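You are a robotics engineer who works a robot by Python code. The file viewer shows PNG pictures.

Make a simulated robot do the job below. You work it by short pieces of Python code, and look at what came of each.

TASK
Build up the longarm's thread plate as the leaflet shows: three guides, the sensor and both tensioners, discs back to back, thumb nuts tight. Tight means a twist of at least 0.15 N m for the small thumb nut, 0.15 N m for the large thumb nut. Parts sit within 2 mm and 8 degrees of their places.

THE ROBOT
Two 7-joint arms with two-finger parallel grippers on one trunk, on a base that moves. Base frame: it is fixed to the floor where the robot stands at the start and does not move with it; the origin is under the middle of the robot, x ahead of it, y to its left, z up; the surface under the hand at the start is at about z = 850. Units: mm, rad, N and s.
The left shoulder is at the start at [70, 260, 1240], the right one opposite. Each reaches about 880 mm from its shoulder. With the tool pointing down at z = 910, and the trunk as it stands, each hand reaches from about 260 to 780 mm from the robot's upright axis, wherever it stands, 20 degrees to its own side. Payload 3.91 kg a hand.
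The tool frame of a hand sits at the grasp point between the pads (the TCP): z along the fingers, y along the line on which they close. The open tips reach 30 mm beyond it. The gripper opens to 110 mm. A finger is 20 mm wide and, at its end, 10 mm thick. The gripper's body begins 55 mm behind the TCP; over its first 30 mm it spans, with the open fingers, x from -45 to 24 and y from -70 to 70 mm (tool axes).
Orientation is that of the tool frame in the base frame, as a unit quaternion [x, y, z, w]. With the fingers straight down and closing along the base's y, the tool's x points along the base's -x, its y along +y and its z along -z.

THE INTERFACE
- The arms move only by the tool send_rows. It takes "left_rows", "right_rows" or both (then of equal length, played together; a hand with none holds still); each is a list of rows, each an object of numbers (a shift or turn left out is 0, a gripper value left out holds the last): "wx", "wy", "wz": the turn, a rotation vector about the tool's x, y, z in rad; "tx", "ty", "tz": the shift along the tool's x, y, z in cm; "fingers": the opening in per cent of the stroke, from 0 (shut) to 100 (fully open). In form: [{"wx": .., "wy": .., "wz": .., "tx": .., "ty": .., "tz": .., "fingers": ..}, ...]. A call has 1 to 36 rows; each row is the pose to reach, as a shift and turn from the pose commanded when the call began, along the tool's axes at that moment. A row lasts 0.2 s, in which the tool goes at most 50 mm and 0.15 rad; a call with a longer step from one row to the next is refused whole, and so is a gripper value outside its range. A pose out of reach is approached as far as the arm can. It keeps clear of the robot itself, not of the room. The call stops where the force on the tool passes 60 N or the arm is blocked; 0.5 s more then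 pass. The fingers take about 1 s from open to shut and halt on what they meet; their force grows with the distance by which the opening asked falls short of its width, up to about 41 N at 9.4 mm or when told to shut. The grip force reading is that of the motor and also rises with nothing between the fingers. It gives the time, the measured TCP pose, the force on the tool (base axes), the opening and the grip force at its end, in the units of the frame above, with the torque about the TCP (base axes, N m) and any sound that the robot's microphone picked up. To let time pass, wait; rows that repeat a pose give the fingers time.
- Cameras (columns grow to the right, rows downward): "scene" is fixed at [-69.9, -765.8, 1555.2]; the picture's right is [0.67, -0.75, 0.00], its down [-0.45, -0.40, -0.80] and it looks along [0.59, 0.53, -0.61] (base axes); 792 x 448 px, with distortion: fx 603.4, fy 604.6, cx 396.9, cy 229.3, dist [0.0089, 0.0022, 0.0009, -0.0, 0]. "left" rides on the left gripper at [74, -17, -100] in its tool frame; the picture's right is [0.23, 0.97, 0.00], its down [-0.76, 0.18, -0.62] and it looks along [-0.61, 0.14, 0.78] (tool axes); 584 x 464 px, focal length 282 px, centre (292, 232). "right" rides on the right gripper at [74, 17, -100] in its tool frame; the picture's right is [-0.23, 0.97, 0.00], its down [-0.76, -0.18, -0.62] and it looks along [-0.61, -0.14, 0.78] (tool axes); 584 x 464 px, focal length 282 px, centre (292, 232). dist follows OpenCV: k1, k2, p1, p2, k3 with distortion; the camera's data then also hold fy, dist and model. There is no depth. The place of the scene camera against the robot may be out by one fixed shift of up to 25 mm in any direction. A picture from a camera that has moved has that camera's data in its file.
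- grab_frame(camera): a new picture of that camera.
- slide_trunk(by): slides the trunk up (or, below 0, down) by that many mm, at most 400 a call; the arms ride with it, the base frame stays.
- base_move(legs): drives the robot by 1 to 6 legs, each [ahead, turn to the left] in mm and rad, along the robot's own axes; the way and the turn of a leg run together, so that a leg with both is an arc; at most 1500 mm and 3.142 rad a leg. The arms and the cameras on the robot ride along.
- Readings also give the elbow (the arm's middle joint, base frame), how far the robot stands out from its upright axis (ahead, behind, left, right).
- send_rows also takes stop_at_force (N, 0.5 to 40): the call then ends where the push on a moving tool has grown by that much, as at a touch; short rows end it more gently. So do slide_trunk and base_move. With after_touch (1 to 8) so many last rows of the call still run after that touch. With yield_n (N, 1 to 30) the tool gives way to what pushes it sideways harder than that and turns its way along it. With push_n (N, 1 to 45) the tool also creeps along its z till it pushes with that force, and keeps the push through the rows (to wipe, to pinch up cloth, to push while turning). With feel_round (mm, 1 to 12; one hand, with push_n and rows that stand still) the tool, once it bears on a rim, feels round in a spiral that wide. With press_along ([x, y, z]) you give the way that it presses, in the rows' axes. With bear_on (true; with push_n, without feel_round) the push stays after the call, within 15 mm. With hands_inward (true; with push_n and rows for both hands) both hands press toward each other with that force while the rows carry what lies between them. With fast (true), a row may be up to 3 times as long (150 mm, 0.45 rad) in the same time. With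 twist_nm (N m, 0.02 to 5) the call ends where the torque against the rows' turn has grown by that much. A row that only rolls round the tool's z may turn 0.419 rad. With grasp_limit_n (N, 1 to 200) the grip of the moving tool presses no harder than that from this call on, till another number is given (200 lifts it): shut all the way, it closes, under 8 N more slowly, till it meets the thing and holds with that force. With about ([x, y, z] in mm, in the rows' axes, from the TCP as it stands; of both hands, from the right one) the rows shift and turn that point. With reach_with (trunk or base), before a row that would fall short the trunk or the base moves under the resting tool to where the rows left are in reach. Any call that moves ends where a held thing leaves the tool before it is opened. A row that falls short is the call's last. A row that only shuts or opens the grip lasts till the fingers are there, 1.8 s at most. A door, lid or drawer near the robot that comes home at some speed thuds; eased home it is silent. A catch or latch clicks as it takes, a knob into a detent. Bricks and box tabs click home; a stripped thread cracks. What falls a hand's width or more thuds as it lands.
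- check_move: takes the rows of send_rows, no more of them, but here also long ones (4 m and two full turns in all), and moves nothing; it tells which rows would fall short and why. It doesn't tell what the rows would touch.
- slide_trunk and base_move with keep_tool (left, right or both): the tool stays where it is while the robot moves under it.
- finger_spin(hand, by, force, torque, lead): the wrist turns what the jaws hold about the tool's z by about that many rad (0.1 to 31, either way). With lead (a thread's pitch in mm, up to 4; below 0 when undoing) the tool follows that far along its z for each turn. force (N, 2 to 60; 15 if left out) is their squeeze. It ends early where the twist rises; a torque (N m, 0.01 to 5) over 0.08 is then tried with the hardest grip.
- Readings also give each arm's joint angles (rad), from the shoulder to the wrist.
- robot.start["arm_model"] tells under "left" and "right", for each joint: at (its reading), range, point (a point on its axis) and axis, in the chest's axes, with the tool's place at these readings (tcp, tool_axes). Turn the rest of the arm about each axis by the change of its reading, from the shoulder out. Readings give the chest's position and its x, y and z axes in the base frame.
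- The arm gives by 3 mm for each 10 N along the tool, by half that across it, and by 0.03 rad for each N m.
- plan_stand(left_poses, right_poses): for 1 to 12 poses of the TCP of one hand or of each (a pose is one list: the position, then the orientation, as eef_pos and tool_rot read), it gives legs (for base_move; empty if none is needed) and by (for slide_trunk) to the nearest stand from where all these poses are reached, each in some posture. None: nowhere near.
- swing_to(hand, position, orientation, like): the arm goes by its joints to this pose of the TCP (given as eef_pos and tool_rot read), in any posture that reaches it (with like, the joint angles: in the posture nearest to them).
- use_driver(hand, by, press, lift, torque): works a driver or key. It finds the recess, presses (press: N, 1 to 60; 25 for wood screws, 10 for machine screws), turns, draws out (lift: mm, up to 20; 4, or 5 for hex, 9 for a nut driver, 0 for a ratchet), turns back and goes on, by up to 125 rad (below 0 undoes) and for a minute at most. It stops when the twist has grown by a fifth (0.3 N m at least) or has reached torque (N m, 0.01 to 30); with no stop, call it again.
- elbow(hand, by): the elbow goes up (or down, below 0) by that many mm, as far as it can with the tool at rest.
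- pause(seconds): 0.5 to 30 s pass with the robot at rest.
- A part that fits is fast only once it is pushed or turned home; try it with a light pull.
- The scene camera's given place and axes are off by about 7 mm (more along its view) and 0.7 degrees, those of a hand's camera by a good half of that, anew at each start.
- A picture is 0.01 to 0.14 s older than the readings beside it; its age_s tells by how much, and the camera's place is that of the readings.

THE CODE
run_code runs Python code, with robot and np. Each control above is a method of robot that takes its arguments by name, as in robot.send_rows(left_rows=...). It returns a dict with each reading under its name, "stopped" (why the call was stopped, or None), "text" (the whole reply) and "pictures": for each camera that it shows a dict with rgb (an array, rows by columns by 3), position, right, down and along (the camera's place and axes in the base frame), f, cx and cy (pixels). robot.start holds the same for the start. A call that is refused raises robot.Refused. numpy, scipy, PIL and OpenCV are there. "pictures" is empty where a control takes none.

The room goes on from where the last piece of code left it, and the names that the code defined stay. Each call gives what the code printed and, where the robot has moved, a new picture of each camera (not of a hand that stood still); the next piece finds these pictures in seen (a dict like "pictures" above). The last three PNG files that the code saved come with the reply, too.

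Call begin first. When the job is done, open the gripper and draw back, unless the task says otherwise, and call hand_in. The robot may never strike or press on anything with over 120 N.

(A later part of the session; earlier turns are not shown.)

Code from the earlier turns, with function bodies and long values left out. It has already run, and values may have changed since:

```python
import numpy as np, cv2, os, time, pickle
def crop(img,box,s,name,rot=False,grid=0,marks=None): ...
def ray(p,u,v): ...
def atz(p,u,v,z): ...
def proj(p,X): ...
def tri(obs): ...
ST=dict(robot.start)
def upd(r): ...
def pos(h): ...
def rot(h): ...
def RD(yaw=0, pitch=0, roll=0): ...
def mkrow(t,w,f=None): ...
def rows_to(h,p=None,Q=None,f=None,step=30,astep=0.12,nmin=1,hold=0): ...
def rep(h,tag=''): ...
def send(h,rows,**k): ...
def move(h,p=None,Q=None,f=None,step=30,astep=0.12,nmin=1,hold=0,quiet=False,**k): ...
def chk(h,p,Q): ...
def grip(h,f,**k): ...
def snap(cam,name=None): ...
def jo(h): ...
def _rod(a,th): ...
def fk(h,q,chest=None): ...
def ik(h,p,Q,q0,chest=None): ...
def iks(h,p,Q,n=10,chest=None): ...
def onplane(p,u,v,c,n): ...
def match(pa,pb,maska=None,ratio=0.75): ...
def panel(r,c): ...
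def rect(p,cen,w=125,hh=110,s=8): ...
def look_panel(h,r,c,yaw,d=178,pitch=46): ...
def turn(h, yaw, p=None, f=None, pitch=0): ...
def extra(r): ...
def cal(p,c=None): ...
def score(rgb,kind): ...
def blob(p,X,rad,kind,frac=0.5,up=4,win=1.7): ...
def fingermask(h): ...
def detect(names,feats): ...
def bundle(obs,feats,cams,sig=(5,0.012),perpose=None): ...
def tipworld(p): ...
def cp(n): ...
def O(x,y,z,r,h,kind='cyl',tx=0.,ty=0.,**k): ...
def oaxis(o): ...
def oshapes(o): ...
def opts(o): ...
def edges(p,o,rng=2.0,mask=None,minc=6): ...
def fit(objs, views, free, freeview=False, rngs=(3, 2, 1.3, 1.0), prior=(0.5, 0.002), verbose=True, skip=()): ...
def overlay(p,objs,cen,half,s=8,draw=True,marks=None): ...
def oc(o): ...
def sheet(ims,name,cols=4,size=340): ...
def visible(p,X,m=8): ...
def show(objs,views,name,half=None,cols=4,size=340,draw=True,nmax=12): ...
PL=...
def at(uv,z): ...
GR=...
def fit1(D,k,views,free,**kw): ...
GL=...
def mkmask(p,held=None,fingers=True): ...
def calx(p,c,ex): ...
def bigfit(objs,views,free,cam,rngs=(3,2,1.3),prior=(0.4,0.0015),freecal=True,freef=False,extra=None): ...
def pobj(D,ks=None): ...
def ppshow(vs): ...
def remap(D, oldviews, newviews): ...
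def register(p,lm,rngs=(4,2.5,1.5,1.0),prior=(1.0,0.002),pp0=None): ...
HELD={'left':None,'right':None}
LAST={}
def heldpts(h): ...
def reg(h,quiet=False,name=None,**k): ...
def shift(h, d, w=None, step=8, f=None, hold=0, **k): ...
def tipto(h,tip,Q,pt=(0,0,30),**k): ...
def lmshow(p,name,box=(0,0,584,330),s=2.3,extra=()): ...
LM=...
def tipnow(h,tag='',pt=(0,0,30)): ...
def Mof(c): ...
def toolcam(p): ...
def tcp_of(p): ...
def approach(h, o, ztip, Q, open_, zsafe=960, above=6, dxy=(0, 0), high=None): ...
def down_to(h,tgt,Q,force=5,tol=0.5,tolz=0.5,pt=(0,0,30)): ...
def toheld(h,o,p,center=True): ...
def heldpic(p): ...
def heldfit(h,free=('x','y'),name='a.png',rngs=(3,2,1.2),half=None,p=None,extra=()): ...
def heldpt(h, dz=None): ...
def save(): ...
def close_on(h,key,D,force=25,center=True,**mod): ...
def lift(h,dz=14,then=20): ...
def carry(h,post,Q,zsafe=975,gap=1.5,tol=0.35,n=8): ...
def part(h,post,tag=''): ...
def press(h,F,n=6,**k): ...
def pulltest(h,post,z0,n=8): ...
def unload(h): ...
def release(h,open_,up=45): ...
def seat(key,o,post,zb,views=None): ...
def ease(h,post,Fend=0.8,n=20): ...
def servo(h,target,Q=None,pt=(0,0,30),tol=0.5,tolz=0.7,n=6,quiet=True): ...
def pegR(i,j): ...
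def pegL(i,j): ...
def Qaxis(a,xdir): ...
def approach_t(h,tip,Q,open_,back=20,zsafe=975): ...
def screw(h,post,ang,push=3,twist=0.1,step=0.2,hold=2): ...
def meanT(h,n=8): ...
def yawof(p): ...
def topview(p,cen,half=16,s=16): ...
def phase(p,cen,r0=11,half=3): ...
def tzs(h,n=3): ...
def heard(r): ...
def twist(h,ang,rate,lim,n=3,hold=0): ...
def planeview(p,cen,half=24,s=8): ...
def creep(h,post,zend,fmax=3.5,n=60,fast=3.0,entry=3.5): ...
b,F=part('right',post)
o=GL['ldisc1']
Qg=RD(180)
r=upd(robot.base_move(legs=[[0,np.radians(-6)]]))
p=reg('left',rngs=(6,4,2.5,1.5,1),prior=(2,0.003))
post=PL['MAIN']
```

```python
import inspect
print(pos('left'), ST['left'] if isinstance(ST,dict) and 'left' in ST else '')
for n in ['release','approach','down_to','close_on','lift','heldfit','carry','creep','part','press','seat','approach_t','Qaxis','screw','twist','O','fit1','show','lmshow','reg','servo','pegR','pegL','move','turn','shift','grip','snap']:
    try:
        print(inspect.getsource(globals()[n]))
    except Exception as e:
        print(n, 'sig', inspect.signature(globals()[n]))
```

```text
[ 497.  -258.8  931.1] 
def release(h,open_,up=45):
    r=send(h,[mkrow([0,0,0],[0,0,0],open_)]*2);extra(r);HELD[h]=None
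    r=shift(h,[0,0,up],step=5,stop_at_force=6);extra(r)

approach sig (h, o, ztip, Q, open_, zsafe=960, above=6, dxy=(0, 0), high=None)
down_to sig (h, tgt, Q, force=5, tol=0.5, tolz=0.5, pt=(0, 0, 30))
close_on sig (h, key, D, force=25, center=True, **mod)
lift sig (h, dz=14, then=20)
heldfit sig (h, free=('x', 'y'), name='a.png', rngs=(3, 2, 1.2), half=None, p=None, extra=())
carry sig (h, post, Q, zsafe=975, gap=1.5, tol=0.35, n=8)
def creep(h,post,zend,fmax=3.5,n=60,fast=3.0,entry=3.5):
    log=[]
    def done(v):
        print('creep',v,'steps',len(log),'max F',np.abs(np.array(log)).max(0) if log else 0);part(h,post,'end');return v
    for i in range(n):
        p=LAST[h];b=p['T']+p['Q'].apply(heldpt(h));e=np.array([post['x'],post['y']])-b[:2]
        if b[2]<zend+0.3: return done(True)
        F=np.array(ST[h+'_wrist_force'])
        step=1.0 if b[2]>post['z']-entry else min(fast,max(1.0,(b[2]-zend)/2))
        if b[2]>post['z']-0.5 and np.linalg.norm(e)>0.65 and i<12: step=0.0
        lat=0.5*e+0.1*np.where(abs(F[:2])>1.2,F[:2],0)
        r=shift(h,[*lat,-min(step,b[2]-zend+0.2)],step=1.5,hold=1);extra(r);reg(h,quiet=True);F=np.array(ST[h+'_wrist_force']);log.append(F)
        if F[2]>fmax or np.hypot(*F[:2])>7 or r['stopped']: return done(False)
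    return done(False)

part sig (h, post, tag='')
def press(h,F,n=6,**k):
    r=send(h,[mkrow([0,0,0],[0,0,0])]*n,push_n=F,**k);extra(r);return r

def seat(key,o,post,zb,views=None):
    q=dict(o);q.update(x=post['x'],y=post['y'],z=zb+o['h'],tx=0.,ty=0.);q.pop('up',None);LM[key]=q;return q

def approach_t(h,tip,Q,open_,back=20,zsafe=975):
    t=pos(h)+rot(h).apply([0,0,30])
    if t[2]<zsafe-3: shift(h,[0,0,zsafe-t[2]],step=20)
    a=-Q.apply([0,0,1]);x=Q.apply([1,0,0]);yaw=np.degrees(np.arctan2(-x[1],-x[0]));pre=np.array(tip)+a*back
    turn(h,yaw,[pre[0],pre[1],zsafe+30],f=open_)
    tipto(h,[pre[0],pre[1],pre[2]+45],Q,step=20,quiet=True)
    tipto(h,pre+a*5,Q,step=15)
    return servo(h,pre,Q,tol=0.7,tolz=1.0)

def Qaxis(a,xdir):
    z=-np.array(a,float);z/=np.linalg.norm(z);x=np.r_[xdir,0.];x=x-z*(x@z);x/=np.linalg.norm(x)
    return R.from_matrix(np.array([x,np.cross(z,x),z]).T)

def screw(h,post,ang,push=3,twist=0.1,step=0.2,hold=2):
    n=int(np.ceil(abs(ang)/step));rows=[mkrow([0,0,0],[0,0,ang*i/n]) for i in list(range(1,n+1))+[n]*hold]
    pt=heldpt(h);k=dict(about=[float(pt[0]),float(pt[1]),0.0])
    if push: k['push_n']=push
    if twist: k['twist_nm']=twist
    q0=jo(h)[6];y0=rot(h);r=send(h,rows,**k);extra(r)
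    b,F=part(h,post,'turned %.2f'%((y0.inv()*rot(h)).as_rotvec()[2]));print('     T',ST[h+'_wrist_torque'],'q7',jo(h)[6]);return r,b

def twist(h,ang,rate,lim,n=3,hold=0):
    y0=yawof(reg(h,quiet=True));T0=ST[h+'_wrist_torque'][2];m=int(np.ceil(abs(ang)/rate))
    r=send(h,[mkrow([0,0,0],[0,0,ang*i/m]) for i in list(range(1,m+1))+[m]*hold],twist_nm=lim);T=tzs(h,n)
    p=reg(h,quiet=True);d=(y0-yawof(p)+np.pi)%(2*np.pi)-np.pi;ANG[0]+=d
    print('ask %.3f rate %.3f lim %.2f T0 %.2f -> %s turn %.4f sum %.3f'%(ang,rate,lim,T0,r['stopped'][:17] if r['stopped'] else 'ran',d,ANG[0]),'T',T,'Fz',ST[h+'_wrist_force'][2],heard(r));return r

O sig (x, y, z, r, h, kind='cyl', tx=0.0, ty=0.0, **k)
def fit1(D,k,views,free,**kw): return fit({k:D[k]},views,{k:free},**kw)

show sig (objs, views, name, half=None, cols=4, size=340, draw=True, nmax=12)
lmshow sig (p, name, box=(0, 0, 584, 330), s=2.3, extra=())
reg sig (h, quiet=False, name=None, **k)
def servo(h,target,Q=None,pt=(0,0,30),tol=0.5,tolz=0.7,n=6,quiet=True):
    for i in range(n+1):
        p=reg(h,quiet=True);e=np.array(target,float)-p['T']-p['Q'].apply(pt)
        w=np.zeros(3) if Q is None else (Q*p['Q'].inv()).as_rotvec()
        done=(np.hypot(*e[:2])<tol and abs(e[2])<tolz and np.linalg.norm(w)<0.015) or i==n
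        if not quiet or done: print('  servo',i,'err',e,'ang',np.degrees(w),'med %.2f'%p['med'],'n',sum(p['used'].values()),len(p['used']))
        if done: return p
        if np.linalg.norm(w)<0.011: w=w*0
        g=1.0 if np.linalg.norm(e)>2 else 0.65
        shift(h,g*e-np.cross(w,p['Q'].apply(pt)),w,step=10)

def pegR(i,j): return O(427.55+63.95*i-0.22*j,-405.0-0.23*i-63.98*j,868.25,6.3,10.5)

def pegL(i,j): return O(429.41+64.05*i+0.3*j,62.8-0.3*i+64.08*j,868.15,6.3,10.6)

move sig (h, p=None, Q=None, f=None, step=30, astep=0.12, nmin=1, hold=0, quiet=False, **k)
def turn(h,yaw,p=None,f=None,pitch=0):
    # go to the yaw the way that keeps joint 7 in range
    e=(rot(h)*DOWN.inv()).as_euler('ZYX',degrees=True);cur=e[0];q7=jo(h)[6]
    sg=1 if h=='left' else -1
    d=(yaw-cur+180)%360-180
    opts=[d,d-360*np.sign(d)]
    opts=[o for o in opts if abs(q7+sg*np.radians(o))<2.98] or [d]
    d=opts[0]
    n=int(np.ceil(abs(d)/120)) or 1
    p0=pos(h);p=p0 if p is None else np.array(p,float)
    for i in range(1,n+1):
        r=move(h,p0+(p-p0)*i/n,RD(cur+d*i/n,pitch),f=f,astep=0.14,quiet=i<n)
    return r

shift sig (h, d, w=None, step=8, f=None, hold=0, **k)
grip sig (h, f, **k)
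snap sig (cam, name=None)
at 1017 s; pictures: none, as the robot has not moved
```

```python
print(HELD['left']); print(LM.get('feltC'), LM['MAIN'], PL['MAIN'])
release('left',54,65)
LM.pop('feltC',None)
M=PL['MAIN']
LM['ldisc1']=O(M['x'],M['y'],901.8,21.15,0.8)
LM['MAIN']=dict(M,h=M['z']-906.5)
p=reg('left'); lmshow(p,'a.png')
print(LM.keys())
```

```text
{'x': -0.042133839383365075, 'y': 0.21449094982756775, 'z': np.float64(-28.437959512089957), 'r': 21.145035684374058, 'h': 0, 'kind': 'ring', 'tx': 0.0, 'ty': 0.0}
{'x': 496.1145228719264, 'y': -259.28603465758675, 'z': 903.1, 'r': 9.45, 'h': 0, 'kind': 'ring', 'tx': 0.0, 'ty': 0.0} {'x': 496.1145228719264, 'y': -259.28603465758675, 'z': 950.7113394531292, 'r': 2.8875695356207074, 'h': 42, 'kind': 'post', 'tx': 0.0, 'ty': 0.0, 'pol': 1} {'x': 496.1145228719264, 'y': -259.28603465758675, 'z': 950.7113394531292, 'r': 2.8875695356207074, 'h': 62.54934661439488, 'kind': 'post', 'tx': 0.0, 'ty': 0.0, 'pol': 1}
reg tip [ 494.69 -259.81  965.67] corr [-0.89 -0.87  0.37] tilt [-0.13  0.13] med 0.25 n 739 17
dict_keys(['MAIN', 'k1', 'k2', 's1', 's2', 's3', 's4', 'pegD', 'pegE', 'bnut', 'dial', 'ldisc2', 'cup', 'feltB', 'pegA', 'pegB', 'pegC', 'orange', 'purple', 'green', 'pR20', 'pR11', 'pL23', 'pegS', 'pegDi', 'pegCu', 'pegN', 'brown', 'pegSn', 'pegT', 'teal', 'cap', 'pL12', 'pL22', 'pR12', 'pL02', 'pL13', 'snut', 'pR10', 'pL21', 'ldisc1'])
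at 1021 s; pictures: scene, left, a.png
```

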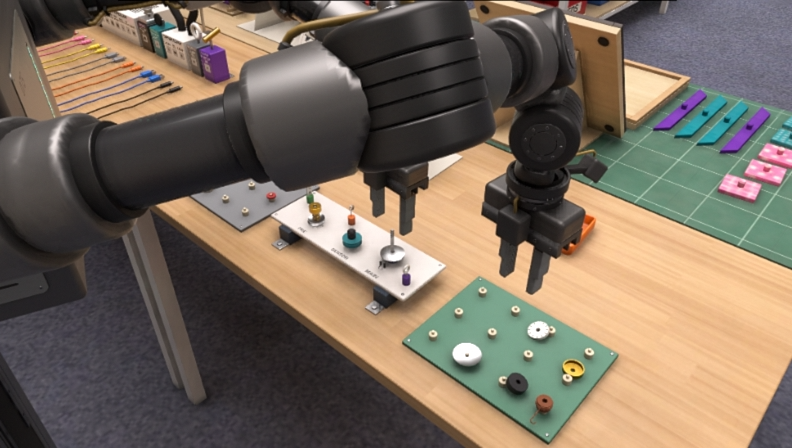

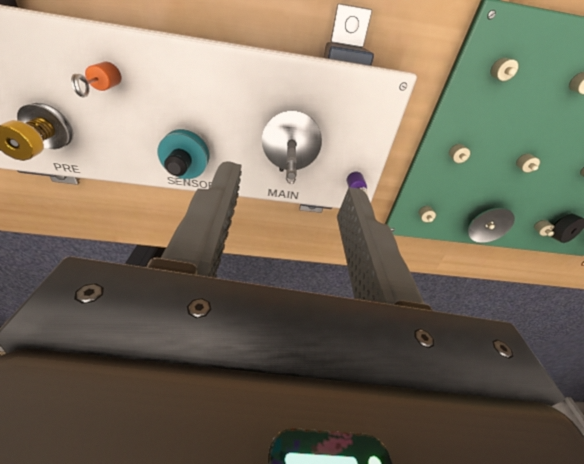

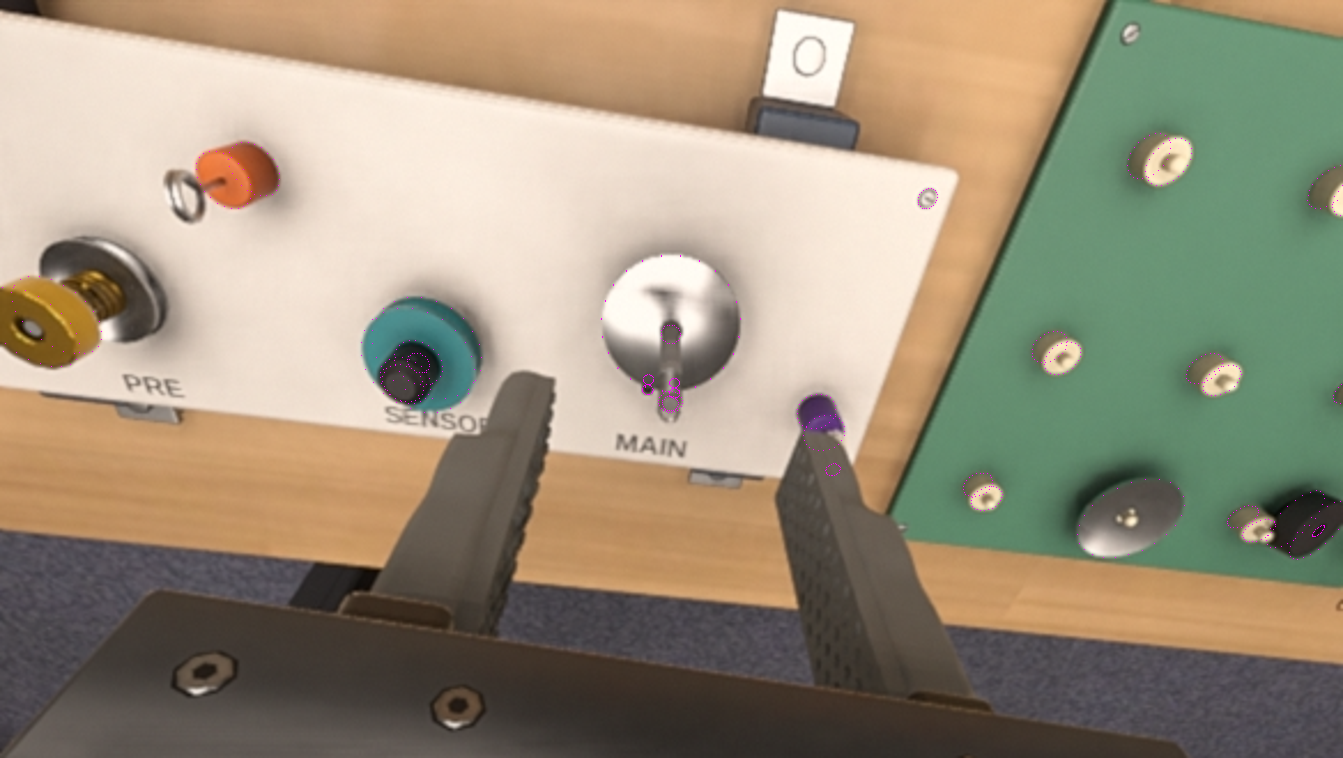

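```python
import glob,re,os
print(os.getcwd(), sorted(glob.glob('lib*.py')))
src=''.join(open(f).read()+'\n' for f in sorted(glob.glob('lib*.py'),key=lambda s:int(re.findall(r'\d+',s)[0])))
def getdef(n):
    m=list(re.finditer(r'^def %s\(.*?(?=^\S)'%n,src+'\nX',re.S|re.M))
    return m[-1].group(0) if m else 'none '+n
for n in ['approach','down_to','close_on','lift','heldfit','heldpt','carry','part','reg','fit','show','tipto','grip','snap','O','lmshow']:
    print(getdef(n))
```

```text
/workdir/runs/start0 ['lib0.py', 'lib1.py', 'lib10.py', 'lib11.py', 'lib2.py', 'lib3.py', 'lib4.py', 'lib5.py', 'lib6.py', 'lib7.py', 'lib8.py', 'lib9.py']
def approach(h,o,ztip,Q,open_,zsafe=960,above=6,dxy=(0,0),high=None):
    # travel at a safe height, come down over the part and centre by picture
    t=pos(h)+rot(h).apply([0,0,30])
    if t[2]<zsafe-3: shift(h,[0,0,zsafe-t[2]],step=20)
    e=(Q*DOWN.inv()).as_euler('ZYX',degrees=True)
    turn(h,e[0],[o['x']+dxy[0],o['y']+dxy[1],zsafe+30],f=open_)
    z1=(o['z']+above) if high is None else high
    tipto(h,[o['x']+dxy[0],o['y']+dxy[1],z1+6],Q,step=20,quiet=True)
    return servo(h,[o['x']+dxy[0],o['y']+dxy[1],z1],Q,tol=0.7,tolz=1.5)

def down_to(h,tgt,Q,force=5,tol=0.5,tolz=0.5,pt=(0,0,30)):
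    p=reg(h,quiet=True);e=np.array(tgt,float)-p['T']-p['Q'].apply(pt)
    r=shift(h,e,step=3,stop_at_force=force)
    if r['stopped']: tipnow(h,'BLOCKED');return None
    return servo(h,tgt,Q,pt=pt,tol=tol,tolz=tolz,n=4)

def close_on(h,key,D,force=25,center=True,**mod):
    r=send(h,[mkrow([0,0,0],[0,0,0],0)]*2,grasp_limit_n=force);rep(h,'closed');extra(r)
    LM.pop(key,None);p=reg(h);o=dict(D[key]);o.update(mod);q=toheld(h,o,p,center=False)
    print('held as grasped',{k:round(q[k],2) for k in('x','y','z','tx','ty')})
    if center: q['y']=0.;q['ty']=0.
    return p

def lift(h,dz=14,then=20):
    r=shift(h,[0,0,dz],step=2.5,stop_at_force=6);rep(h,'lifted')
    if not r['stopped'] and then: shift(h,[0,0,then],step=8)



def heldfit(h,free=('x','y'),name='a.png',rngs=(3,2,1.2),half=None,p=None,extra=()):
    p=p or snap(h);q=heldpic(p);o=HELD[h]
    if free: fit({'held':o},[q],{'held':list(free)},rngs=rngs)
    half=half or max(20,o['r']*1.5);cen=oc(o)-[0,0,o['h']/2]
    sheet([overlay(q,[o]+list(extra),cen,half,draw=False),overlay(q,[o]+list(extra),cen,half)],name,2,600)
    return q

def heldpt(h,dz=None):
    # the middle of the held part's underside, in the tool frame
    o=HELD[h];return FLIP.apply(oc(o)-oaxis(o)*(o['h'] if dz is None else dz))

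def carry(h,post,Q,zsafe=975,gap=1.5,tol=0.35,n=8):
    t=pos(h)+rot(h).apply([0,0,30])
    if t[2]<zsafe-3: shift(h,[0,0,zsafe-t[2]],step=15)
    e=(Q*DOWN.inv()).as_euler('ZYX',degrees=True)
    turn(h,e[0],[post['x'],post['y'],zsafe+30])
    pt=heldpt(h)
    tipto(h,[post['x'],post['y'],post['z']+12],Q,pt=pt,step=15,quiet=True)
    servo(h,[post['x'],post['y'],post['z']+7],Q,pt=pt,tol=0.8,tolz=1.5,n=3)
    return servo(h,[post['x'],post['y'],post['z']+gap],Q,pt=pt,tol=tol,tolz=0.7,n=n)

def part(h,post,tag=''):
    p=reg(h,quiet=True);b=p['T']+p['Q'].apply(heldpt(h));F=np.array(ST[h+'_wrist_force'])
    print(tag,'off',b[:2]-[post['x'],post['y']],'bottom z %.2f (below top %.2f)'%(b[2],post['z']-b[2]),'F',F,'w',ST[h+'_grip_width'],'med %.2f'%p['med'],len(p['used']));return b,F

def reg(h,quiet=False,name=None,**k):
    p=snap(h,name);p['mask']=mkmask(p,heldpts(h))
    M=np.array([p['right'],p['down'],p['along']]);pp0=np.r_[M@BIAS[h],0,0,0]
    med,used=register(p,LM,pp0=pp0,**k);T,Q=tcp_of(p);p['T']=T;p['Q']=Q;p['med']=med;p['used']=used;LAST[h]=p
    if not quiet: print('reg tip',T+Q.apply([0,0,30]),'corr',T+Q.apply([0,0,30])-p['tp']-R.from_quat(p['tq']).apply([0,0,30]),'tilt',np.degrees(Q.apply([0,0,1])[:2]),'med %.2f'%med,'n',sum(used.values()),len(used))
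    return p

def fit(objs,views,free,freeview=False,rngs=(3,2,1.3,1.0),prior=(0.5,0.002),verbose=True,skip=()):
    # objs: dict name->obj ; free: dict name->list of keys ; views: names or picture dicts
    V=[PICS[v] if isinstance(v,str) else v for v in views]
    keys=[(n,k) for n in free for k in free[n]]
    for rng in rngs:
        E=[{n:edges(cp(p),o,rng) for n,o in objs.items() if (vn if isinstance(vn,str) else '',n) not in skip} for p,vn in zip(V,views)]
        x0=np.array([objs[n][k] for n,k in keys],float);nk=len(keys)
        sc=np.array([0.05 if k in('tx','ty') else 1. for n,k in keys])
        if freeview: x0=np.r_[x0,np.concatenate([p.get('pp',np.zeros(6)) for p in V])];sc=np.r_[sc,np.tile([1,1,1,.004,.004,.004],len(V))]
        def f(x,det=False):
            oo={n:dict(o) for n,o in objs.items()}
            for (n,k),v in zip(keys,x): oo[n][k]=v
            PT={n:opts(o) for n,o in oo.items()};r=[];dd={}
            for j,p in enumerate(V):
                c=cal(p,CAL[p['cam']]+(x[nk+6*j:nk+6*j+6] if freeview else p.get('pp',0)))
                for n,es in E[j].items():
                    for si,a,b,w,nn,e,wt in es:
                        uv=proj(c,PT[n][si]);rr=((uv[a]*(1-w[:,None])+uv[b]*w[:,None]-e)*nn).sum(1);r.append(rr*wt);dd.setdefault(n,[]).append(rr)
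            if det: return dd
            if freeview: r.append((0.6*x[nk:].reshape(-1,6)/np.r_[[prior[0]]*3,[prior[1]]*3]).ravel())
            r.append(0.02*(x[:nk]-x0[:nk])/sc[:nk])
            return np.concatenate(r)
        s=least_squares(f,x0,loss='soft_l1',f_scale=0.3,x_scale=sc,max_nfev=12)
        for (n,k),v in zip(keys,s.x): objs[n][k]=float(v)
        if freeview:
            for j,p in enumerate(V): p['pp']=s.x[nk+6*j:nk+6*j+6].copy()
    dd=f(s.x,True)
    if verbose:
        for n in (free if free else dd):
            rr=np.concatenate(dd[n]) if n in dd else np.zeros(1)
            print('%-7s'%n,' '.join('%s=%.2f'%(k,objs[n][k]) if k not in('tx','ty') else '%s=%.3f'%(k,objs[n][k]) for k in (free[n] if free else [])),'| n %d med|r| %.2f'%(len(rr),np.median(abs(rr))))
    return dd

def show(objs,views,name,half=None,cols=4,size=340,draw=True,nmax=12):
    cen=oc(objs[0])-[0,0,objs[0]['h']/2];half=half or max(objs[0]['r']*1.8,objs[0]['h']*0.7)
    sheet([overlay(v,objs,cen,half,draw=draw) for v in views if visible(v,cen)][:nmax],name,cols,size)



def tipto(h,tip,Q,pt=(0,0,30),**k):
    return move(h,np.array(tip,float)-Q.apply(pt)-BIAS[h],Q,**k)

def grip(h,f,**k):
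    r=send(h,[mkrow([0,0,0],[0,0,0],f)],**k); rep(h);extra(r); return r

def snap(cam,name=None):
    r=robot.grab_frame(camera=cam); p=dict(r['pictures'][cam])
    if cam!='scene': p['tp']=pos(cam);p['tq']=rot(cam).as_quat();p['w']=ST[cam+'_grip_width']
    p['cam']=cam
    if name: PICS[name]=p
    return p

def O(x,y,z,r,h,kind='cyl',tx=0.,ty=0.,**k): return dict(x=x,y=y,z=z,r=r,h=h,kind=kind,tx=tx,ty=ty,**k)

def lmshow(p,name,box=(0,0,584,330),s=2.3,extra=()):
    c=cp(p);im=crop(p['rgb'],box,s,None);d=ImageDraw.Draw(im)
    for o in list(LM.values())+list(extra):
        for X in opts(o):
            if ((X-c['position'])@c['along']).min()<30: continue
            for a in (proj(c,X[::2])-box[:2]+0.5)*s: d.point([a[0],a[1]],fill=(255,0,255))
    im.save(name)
at 1021 s; pictures: none, as the robot has not moved
```

```python
D={'d':O(M['x'],M['y'],901.8,21.15,0,'ring')}
fit1(D,'d',[LAST['left']],['x','y']); 
D2={'d':O(M['x'],M['y'],901.8,21.15,0,'ring')}
fit1(D2,'d',[LAST['left']],['z'])
LM['ldisc1']=O(M['x'],M['y'],D2['d']['z'],21.15,0,'ring')
print(GR['ldisc2'],GL['feltB'],GL['cone'],GR['cup'],GR['dial'],GR['bnut'],sep='\n')
shift('left',[0,0,40],step=20)
turn('left',180,[500,150,1030],f=30)
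print(jo('left'),jo('right'))
Q=RD(180)
o=GR['ldisc2']
print(ik('right',np.array([o['x'],o['y'],900.]),Q,jo('right')))
print(ik('right',np.array([M['x'],M['y'],935.]),RD(177),jo('right')))
```

```text
d       x=496.29 y=-259.40 | n 57 med|r| 0.18
d       z=901.32 | n 57 med|r| 0.16
{'x': 427.3260613054943, 'y': -468.984980777369, 'z': 871.8589334390892, 'r': 21.152933886905355, 'h': 0, 'kind': 'ring', 'tx': 0.0, 'ty': 0.0}
{'x': 493.4352814627077, 'y': 62.5160278557007, 'z': 870.9294484588402, 'r': 9.410790562513347, 'h': 3.0, 'kind': 'cyl', 'tx': 0.0, 'ty': 0.0}
{'x': 430.01000000000005, 'y': 190.95999999999998, 'z': 892, 'r': 11, 'h': 24, 'kind': 'cone', 'tx': 0.0, 'ty': 0.0, 'r2': 6}
{'x': 512.9819826437152, 'y': -594.5334090740408, 'z': 867.2339865032368, 'r': 13.742173895906978, 'h': 8.827872136781044, 'kind': 'cyl', 'tx': 0, 'ty': 0, 'rh': 3.3813815989078435, 'zh': -5.16299912047129}
{'x': 541.5431420661603, 'y': -518.5651889495849, 'z': 867.9708082308819, 'r': 16.16188186118066, 'h': 0, 'kind': 'ring', 'tx': -0.27248863421451847, 'ty': 0.2509580601349065, 'rh': 3.2842398287493686}
{'x': 434.01987885773536, 'y': -552.0070419065513, 'z': 873.6371481080864, 'r': 14.705738507465098, 'h': 9.564787840478884, 'kind': 'cyl', 'tx': 0.12969828736939032, 'ty': -0.29929193906827983, 'rh': 3}
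 left t 1025.3 p [ 497.1  148.  1027.6] ypr [-179.9   -0.3    0. ] F [ 0.5 -0.2  0.4] T [ 0.05  0.01 -0.02] w 29.9 gf 0.0 stop None
[ 2.    0.89 -2.11  2.31 -1.25  0.07  0.19] [ 1.94  0.47 -2.16  1.34 -1.24  0.41 -1.02]
(array([ 1.55,  0.5 , -1.94,  1.41, -1.19,  0.04, -1.04]), np.float64(2.604892696897332e-13), np.float64(0.2758078762428524))
(array([ 1.63,  0.02, -1.98,  1.32, -1.18,  0.16, -0.6 ]), np.float64(2.4116620165382783e-13), np.float64(0.2818235152499624))
at 1025 s; pictures: scene, left
```

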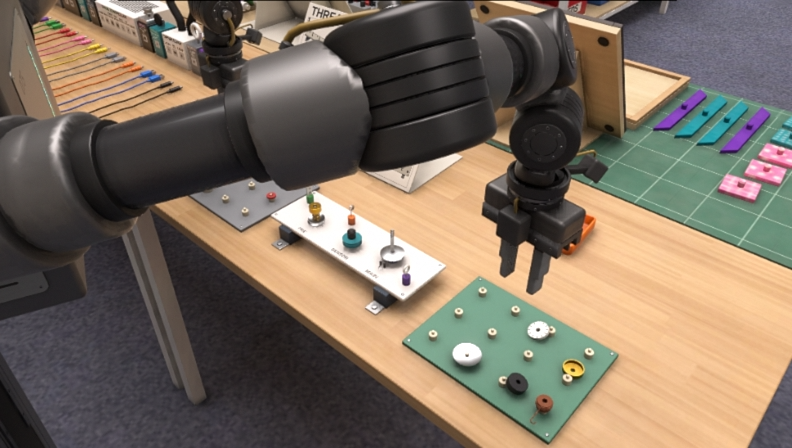

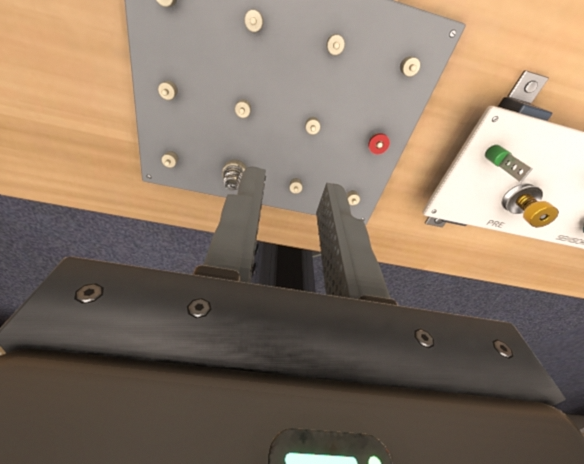

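```python
h='right';o=GR['ldisc2'];Q=RD(180)
p=approach(h,o,869.6,Q,54,zsafe=975,above=8)
D={'d':dict(o)};fit1(D,'d',[p],['x','y']);lmshow(p,'a.png')
```

```text
right t 1026.5 p [ 430.  -467.2 1005.3] ypr [179.8  -0.2   0.2] F [-0.5  0.1  0.1] T [-0.02  0.   -0.01] w 54.1 gf 0.0 stop None
  servo 4 err [ 0.05 -0.17  0.1 ] ang [-0.09 -0.17 -0.03] med 0.23 n 463 10
d       x=427.32 y=-469.03 | n 60 med|r| 0.20
at 1030 s; pictures: scene, right, a.png
```

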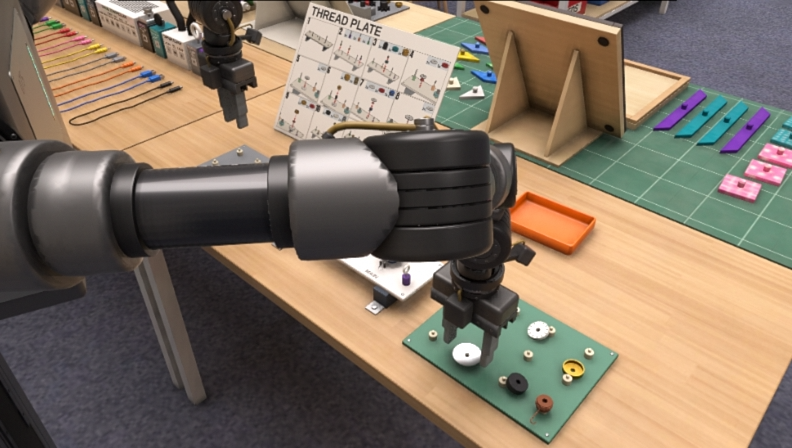

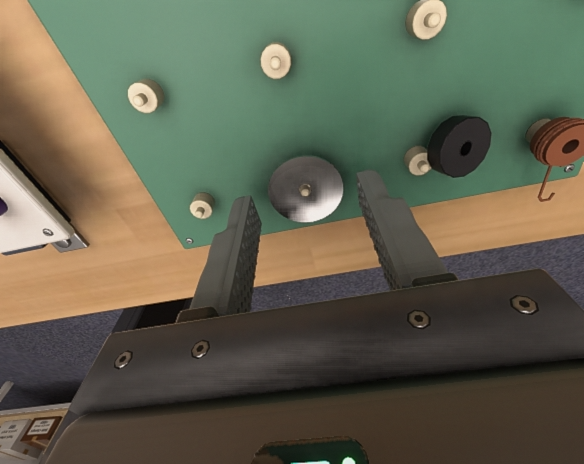

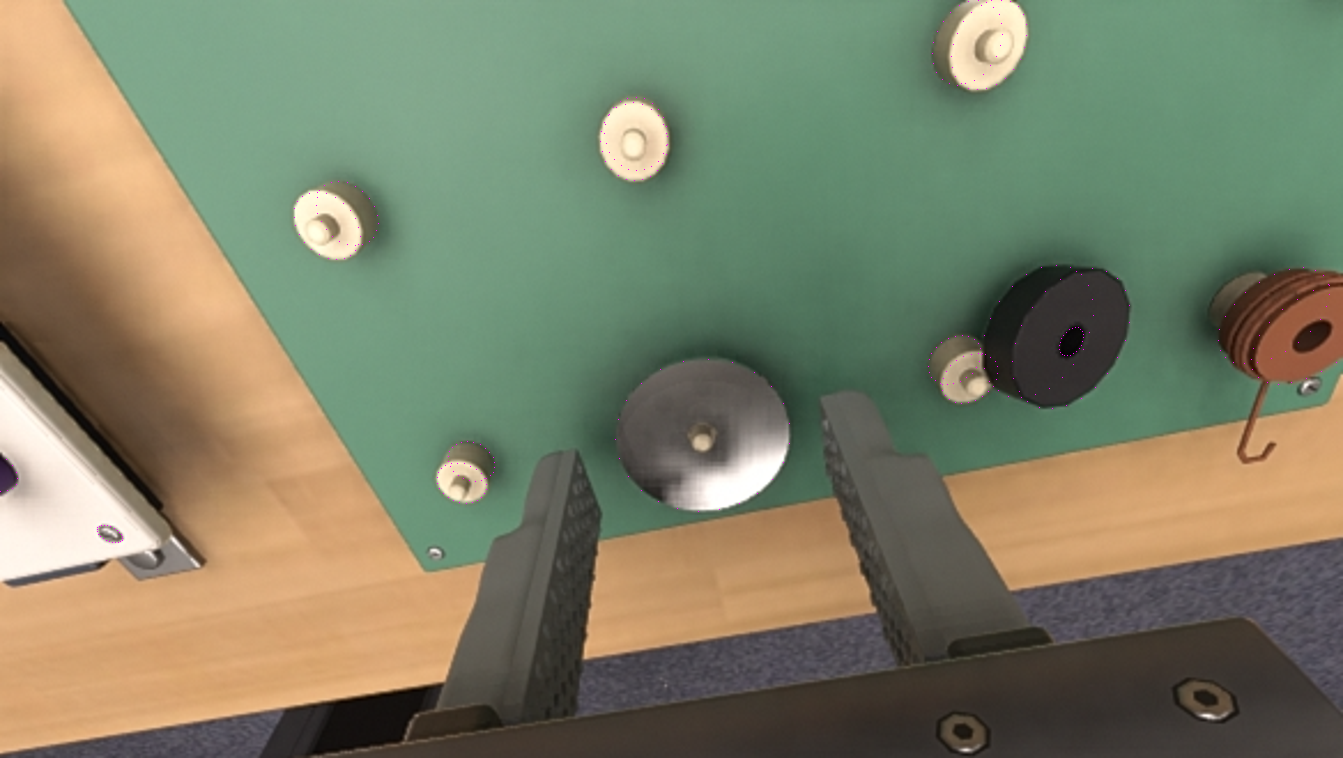

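```python
p=down_to(h,[o['x'],o['y'],869.4],Q)
if p is not None:
    close_on(h,'ldisc2',GR,22,kind='cyl',h_=0) if False else close_on(h,'ldisc2',GR,22)
    HELD[h].update(tx=0.,ty=0.,kind='cyl',h=1.1)
    lift(h,14,20)
    heldfit(h,('x','y'))
    print(HELD[h])
```

```text
servo 4 err [-0.52 -0.09 -0.29] ang [-0.1  -0.15 -0.02] med 0.24 n 450 9
closed right t 1034.4 p [ 428.1 -468.5  899.8] ypr [-180.     0.2   -0.1] F [0.2 0.5 0.7] T [0.01 0.02 0.03] w 41.2 gf 19.1 stop None
reg tip [ 427.98 -469.36  869.59] corr [-0.   -0.92 -0.21] tilt [-0.17  0.12] med 0.26 n 400 8
held as grasped {'x': np.float64(0.66), 'y': np.float64(-0.38), 'z': np.float64(-27.73), 'tx': np.float64(0.0), 'ty': np.float64(-0.0)}
lifted right t 1035.9 p [ 428.3 -468.9  913.2] ypr [-180.     0.2   -0.1] F [-0.4 -0.3  0.3] T [-0.02  0.   -0.01] w 41.2 gf 19.8 stop None
held    x=1.06 y=0.16 | n 45 med|r| 0.22
{'x': 1.0561772565419891, 'y': 0.1589485251587402, 'z': np.float64(-27.730505591745032), 'r': 21.152933886905355, 'h': 1.1, 'kind': 'cyl', 'tx': 0.0, 'ty': 0.0}
at 1037 s; pictures: scene, right, a.png
```

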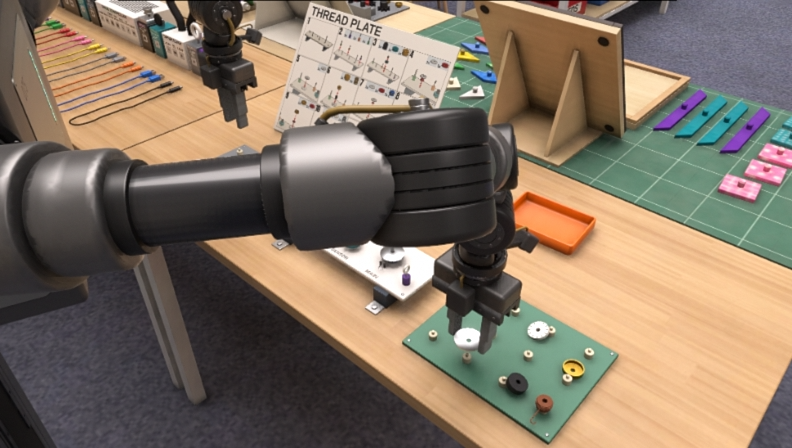

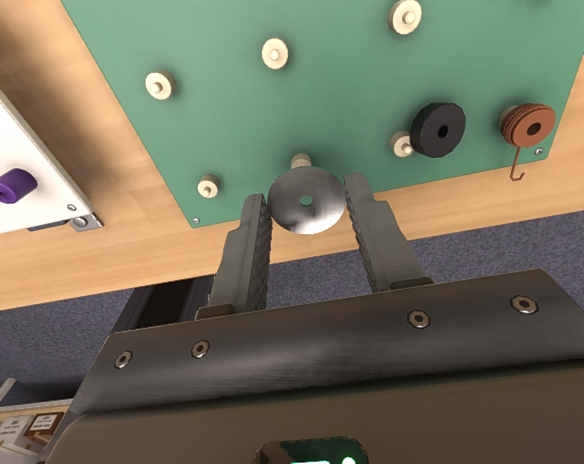

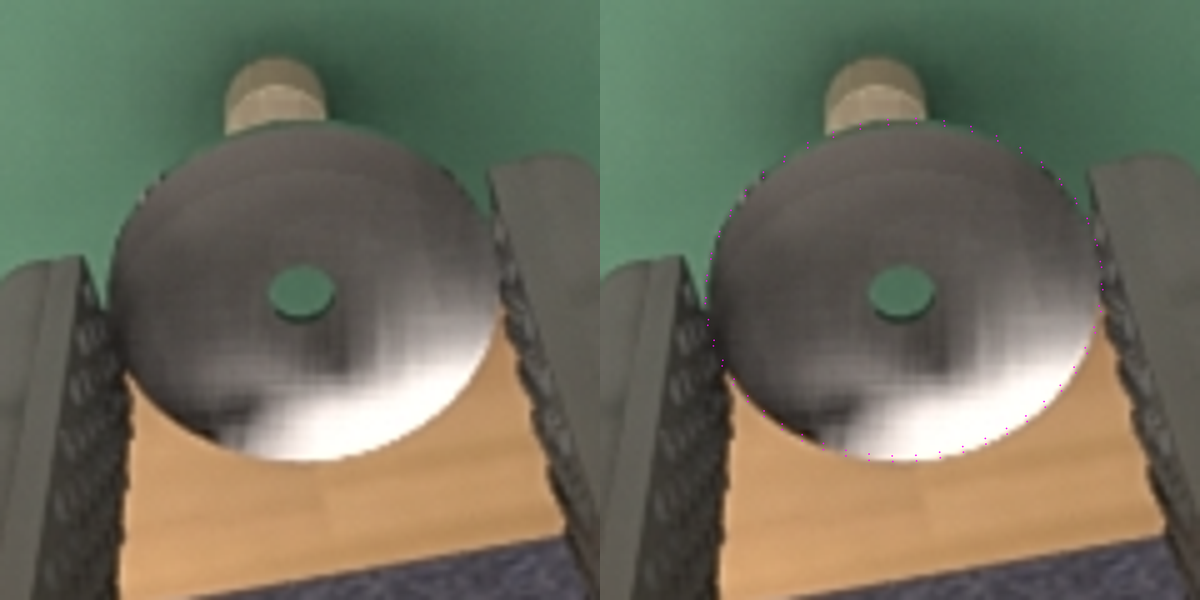

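```python
H=HELD[h]
hole=O(H['x'],H['y'],H['z']-2.7,3.35,0,'ring')
q=heldpic(snap(h))
Dh={'hole':hole};fit({'hole':hole},[q],{'hole':['x','y','r']},rngs=(3,2,1.2))
Dr={'rim':dict(H,kind='ring',h=0)};fit(Dr,[q],{'rim':['x','y','z','tx']},rngs=(3,2,1.2))
cen=oc(H);sheet([overlay(q,[hole,Dr['rim']],cen,28,draw=False),overlay(q,[hole,Dr['rim']],cen,28)],'a.png',2,600)
LM['pR01']=pegR(0,1)
```

```text
hole    x=0.63 y=0.08 r=3.28 | n 23 med|r| 0.17
rim     x=1.57 y=0.12 z=-29.08 tx=-0.035 | n 46 med|r| 0.18
at 1037 s; pictures: a.png
```

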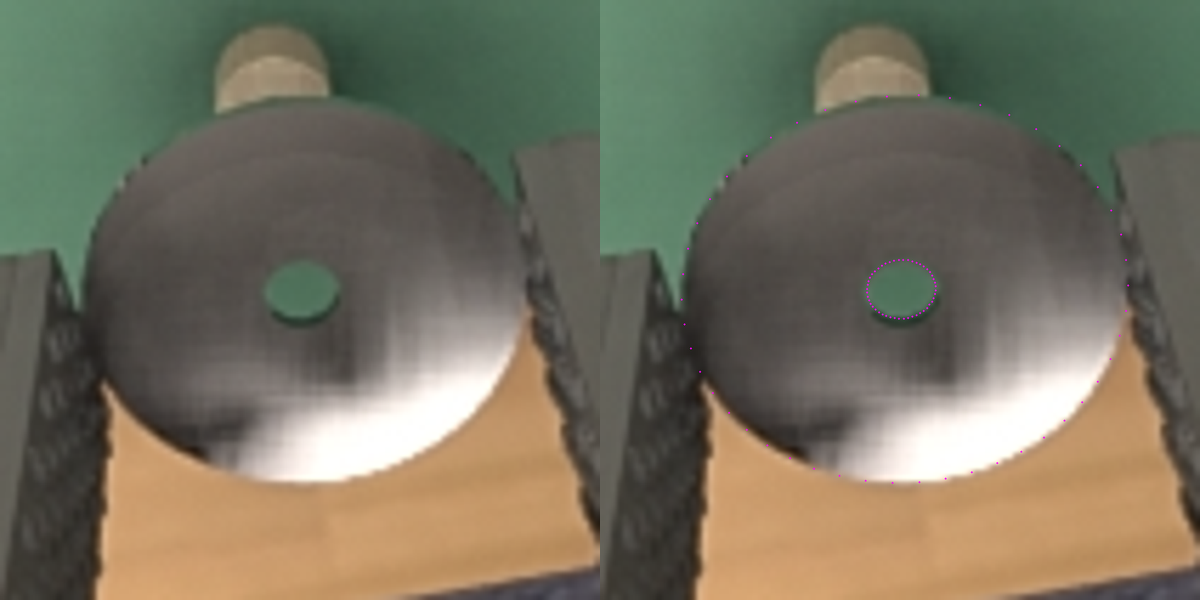

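```python
HELD[h].update(x=0.8,y=0.1,kind='ring',h=3.7)
Q=RD(177)
p=carry(h,M,Q,zsafe=980,gap=1.5)
part(h,M)
lmshow(p,'a.png',box=(180,90,440,290),s=4)
```

```text
right t 1040.9 p [ 495.5 -258.5 1009.4] ypr [177.4   0.2  -0.1] F [-0.2  0.4  0.6] T [0.01 0.01 0.01] w 41.2 gf 19.9 stop None
  servo 1 err [-0.32  0.29 -0.19] ang [0.18 0.23 0.22] med 0.22 n 620 17
  servo 8 err [-0.59 -0.35  0.32] ang [0.19 0.23 0.2 ] med 0.23 n 571 15
 off [0.59 0.35] bottom z 951.89 (below top -1.18) F [-0.7  0.5  0.3] w 41.2 med 0.23 15
at 1046 s; pictures: scene, right, a.png
```

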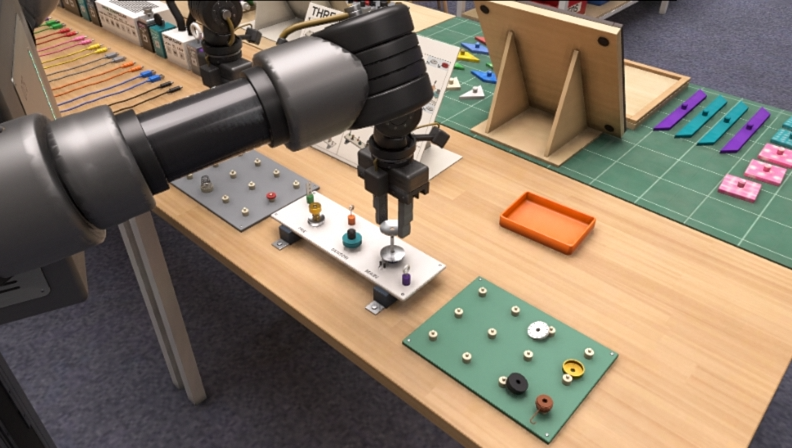

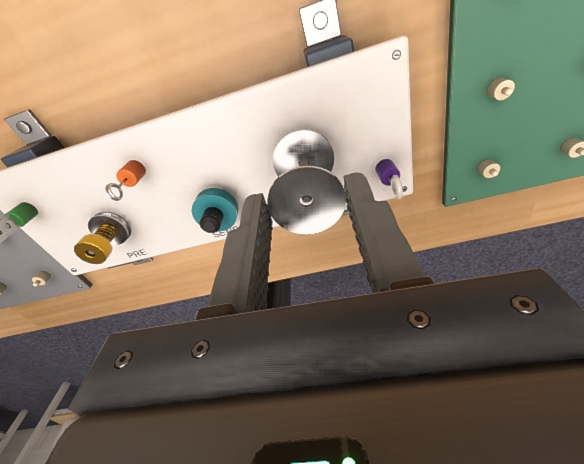

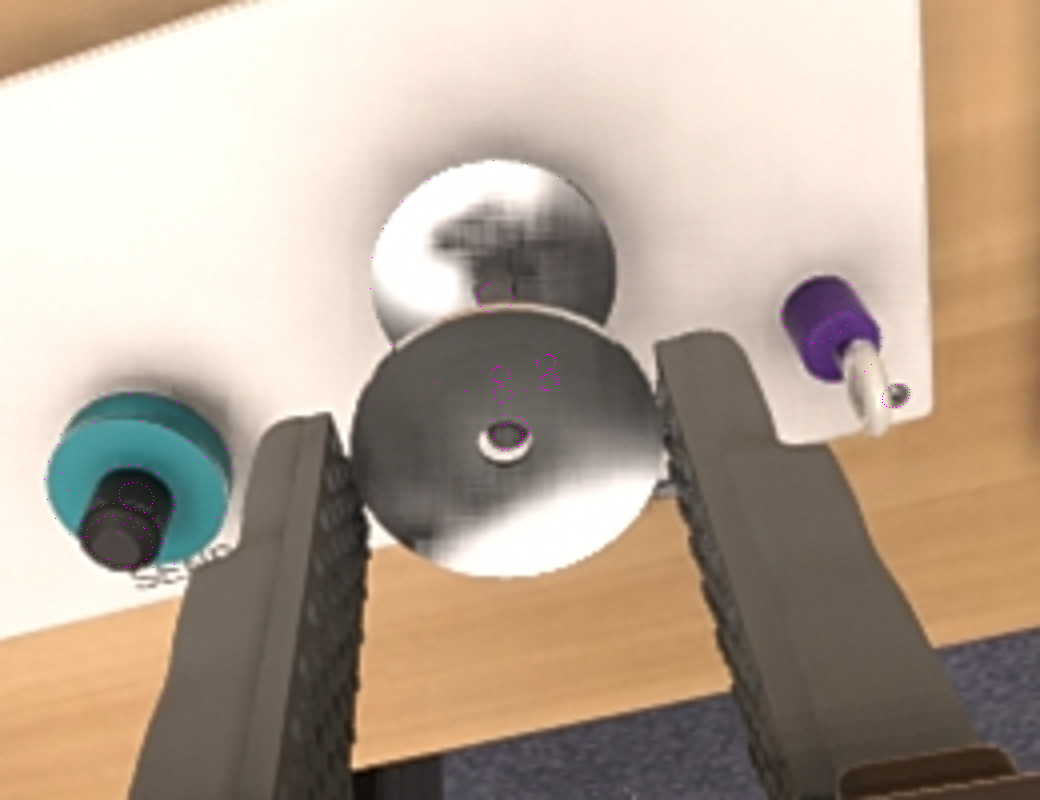

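```python
ok=creep(h,M,905.6,fmax=3.0)
lmshow(LAST[h],'a.png',box=(180,90,440,290),s=4)
```

```text
creep True steps 21 max F [1.2 1.  1.1]
end off [-0.47  0.06] bottom z 905.52 (below top 45.20) F [-0.5 -1.   0.3] w 41.2 med 0.24 12
at 1062 s; pictures: scene, right, a.png
```

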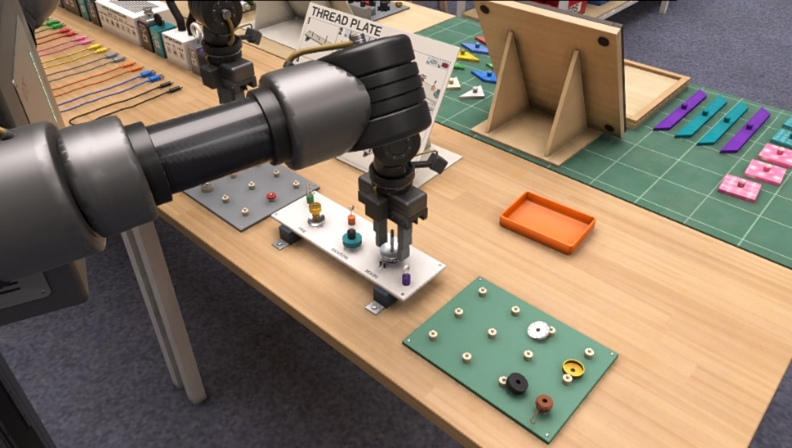

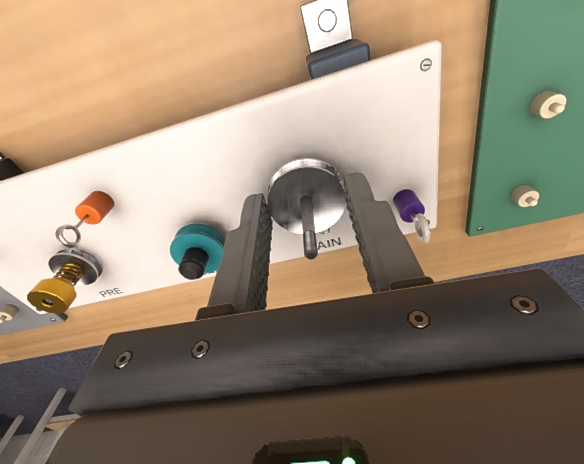

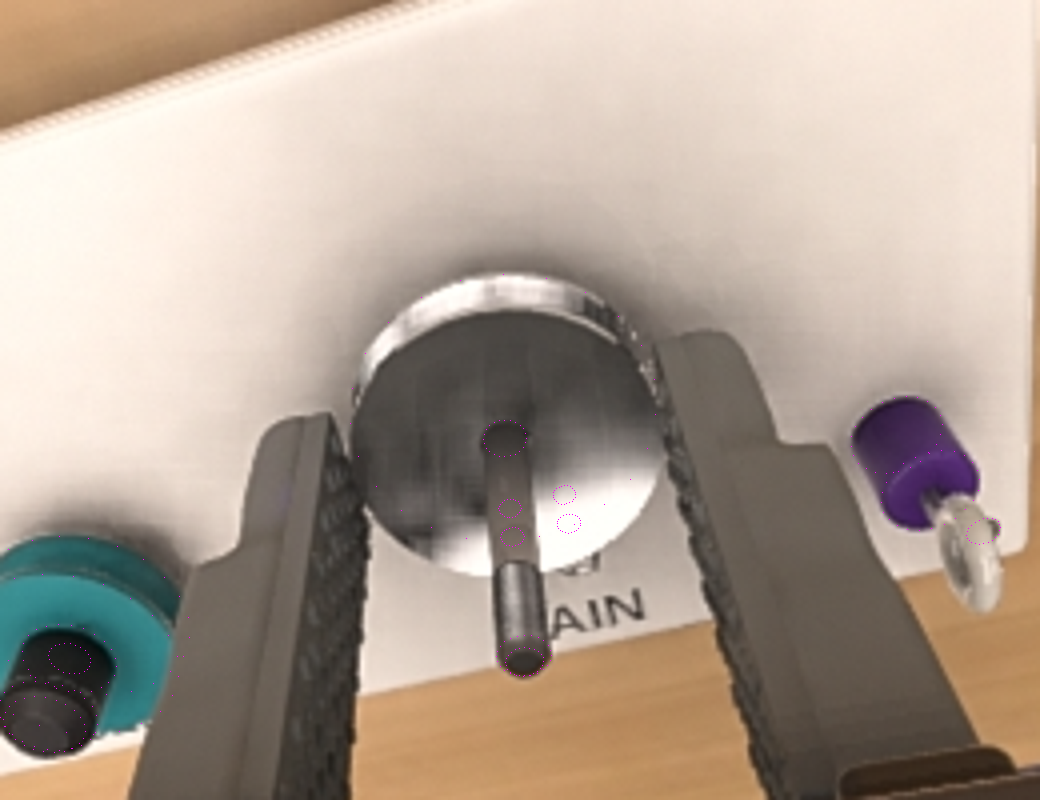

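```python
release(h,54,65)
LM.pop('ldisc1',None)
for k in('k1','k2'): KK=globals().setdefault('KK',{});KK[k]=LM.pop(k,None)
p=reg(h)
D={'d':O(M['x'],M['y'],908.3,21.15,0,'ring')}
fit1(D,'d',[p],['z']);print(D)
LM['ldisc2']=D['d']
LM['MAIN']=dict(M,h=M['z']-910)
lmshow(p,'a.png',box=(180,50,440,250),s=4)
shift(h,[0,0,40],step=20)
turn(h,180,[470,-500,1050],f=40)
```

```text
reg tip [ 497.22 -259.5   971.78] corr [-0.4  -1.88 -0.02] tilt [ 0.25 -0.19] med 0.22 n 636 18
d       z=909.71 | n 60 med|r| 0.33
{'d': {'x': 496.1145228719264, 'y': -259.28603465758675, 'z': 909.7105665905534, 'r': 21.15, 'h': 0, 'kind': 'ring', 'tx': 0.0, 'ty': 0.0}}
 right t 1069.8 p [ 470.6 -502.1 1047.6] ypr [180.    0.2   0.1] F [0.5 0.6 0.3] T [ 0.02 -0.02 -0.01] w 40.2 gf 0.1 stop None
at 1070 s; pictures: scene, right, a.png
```

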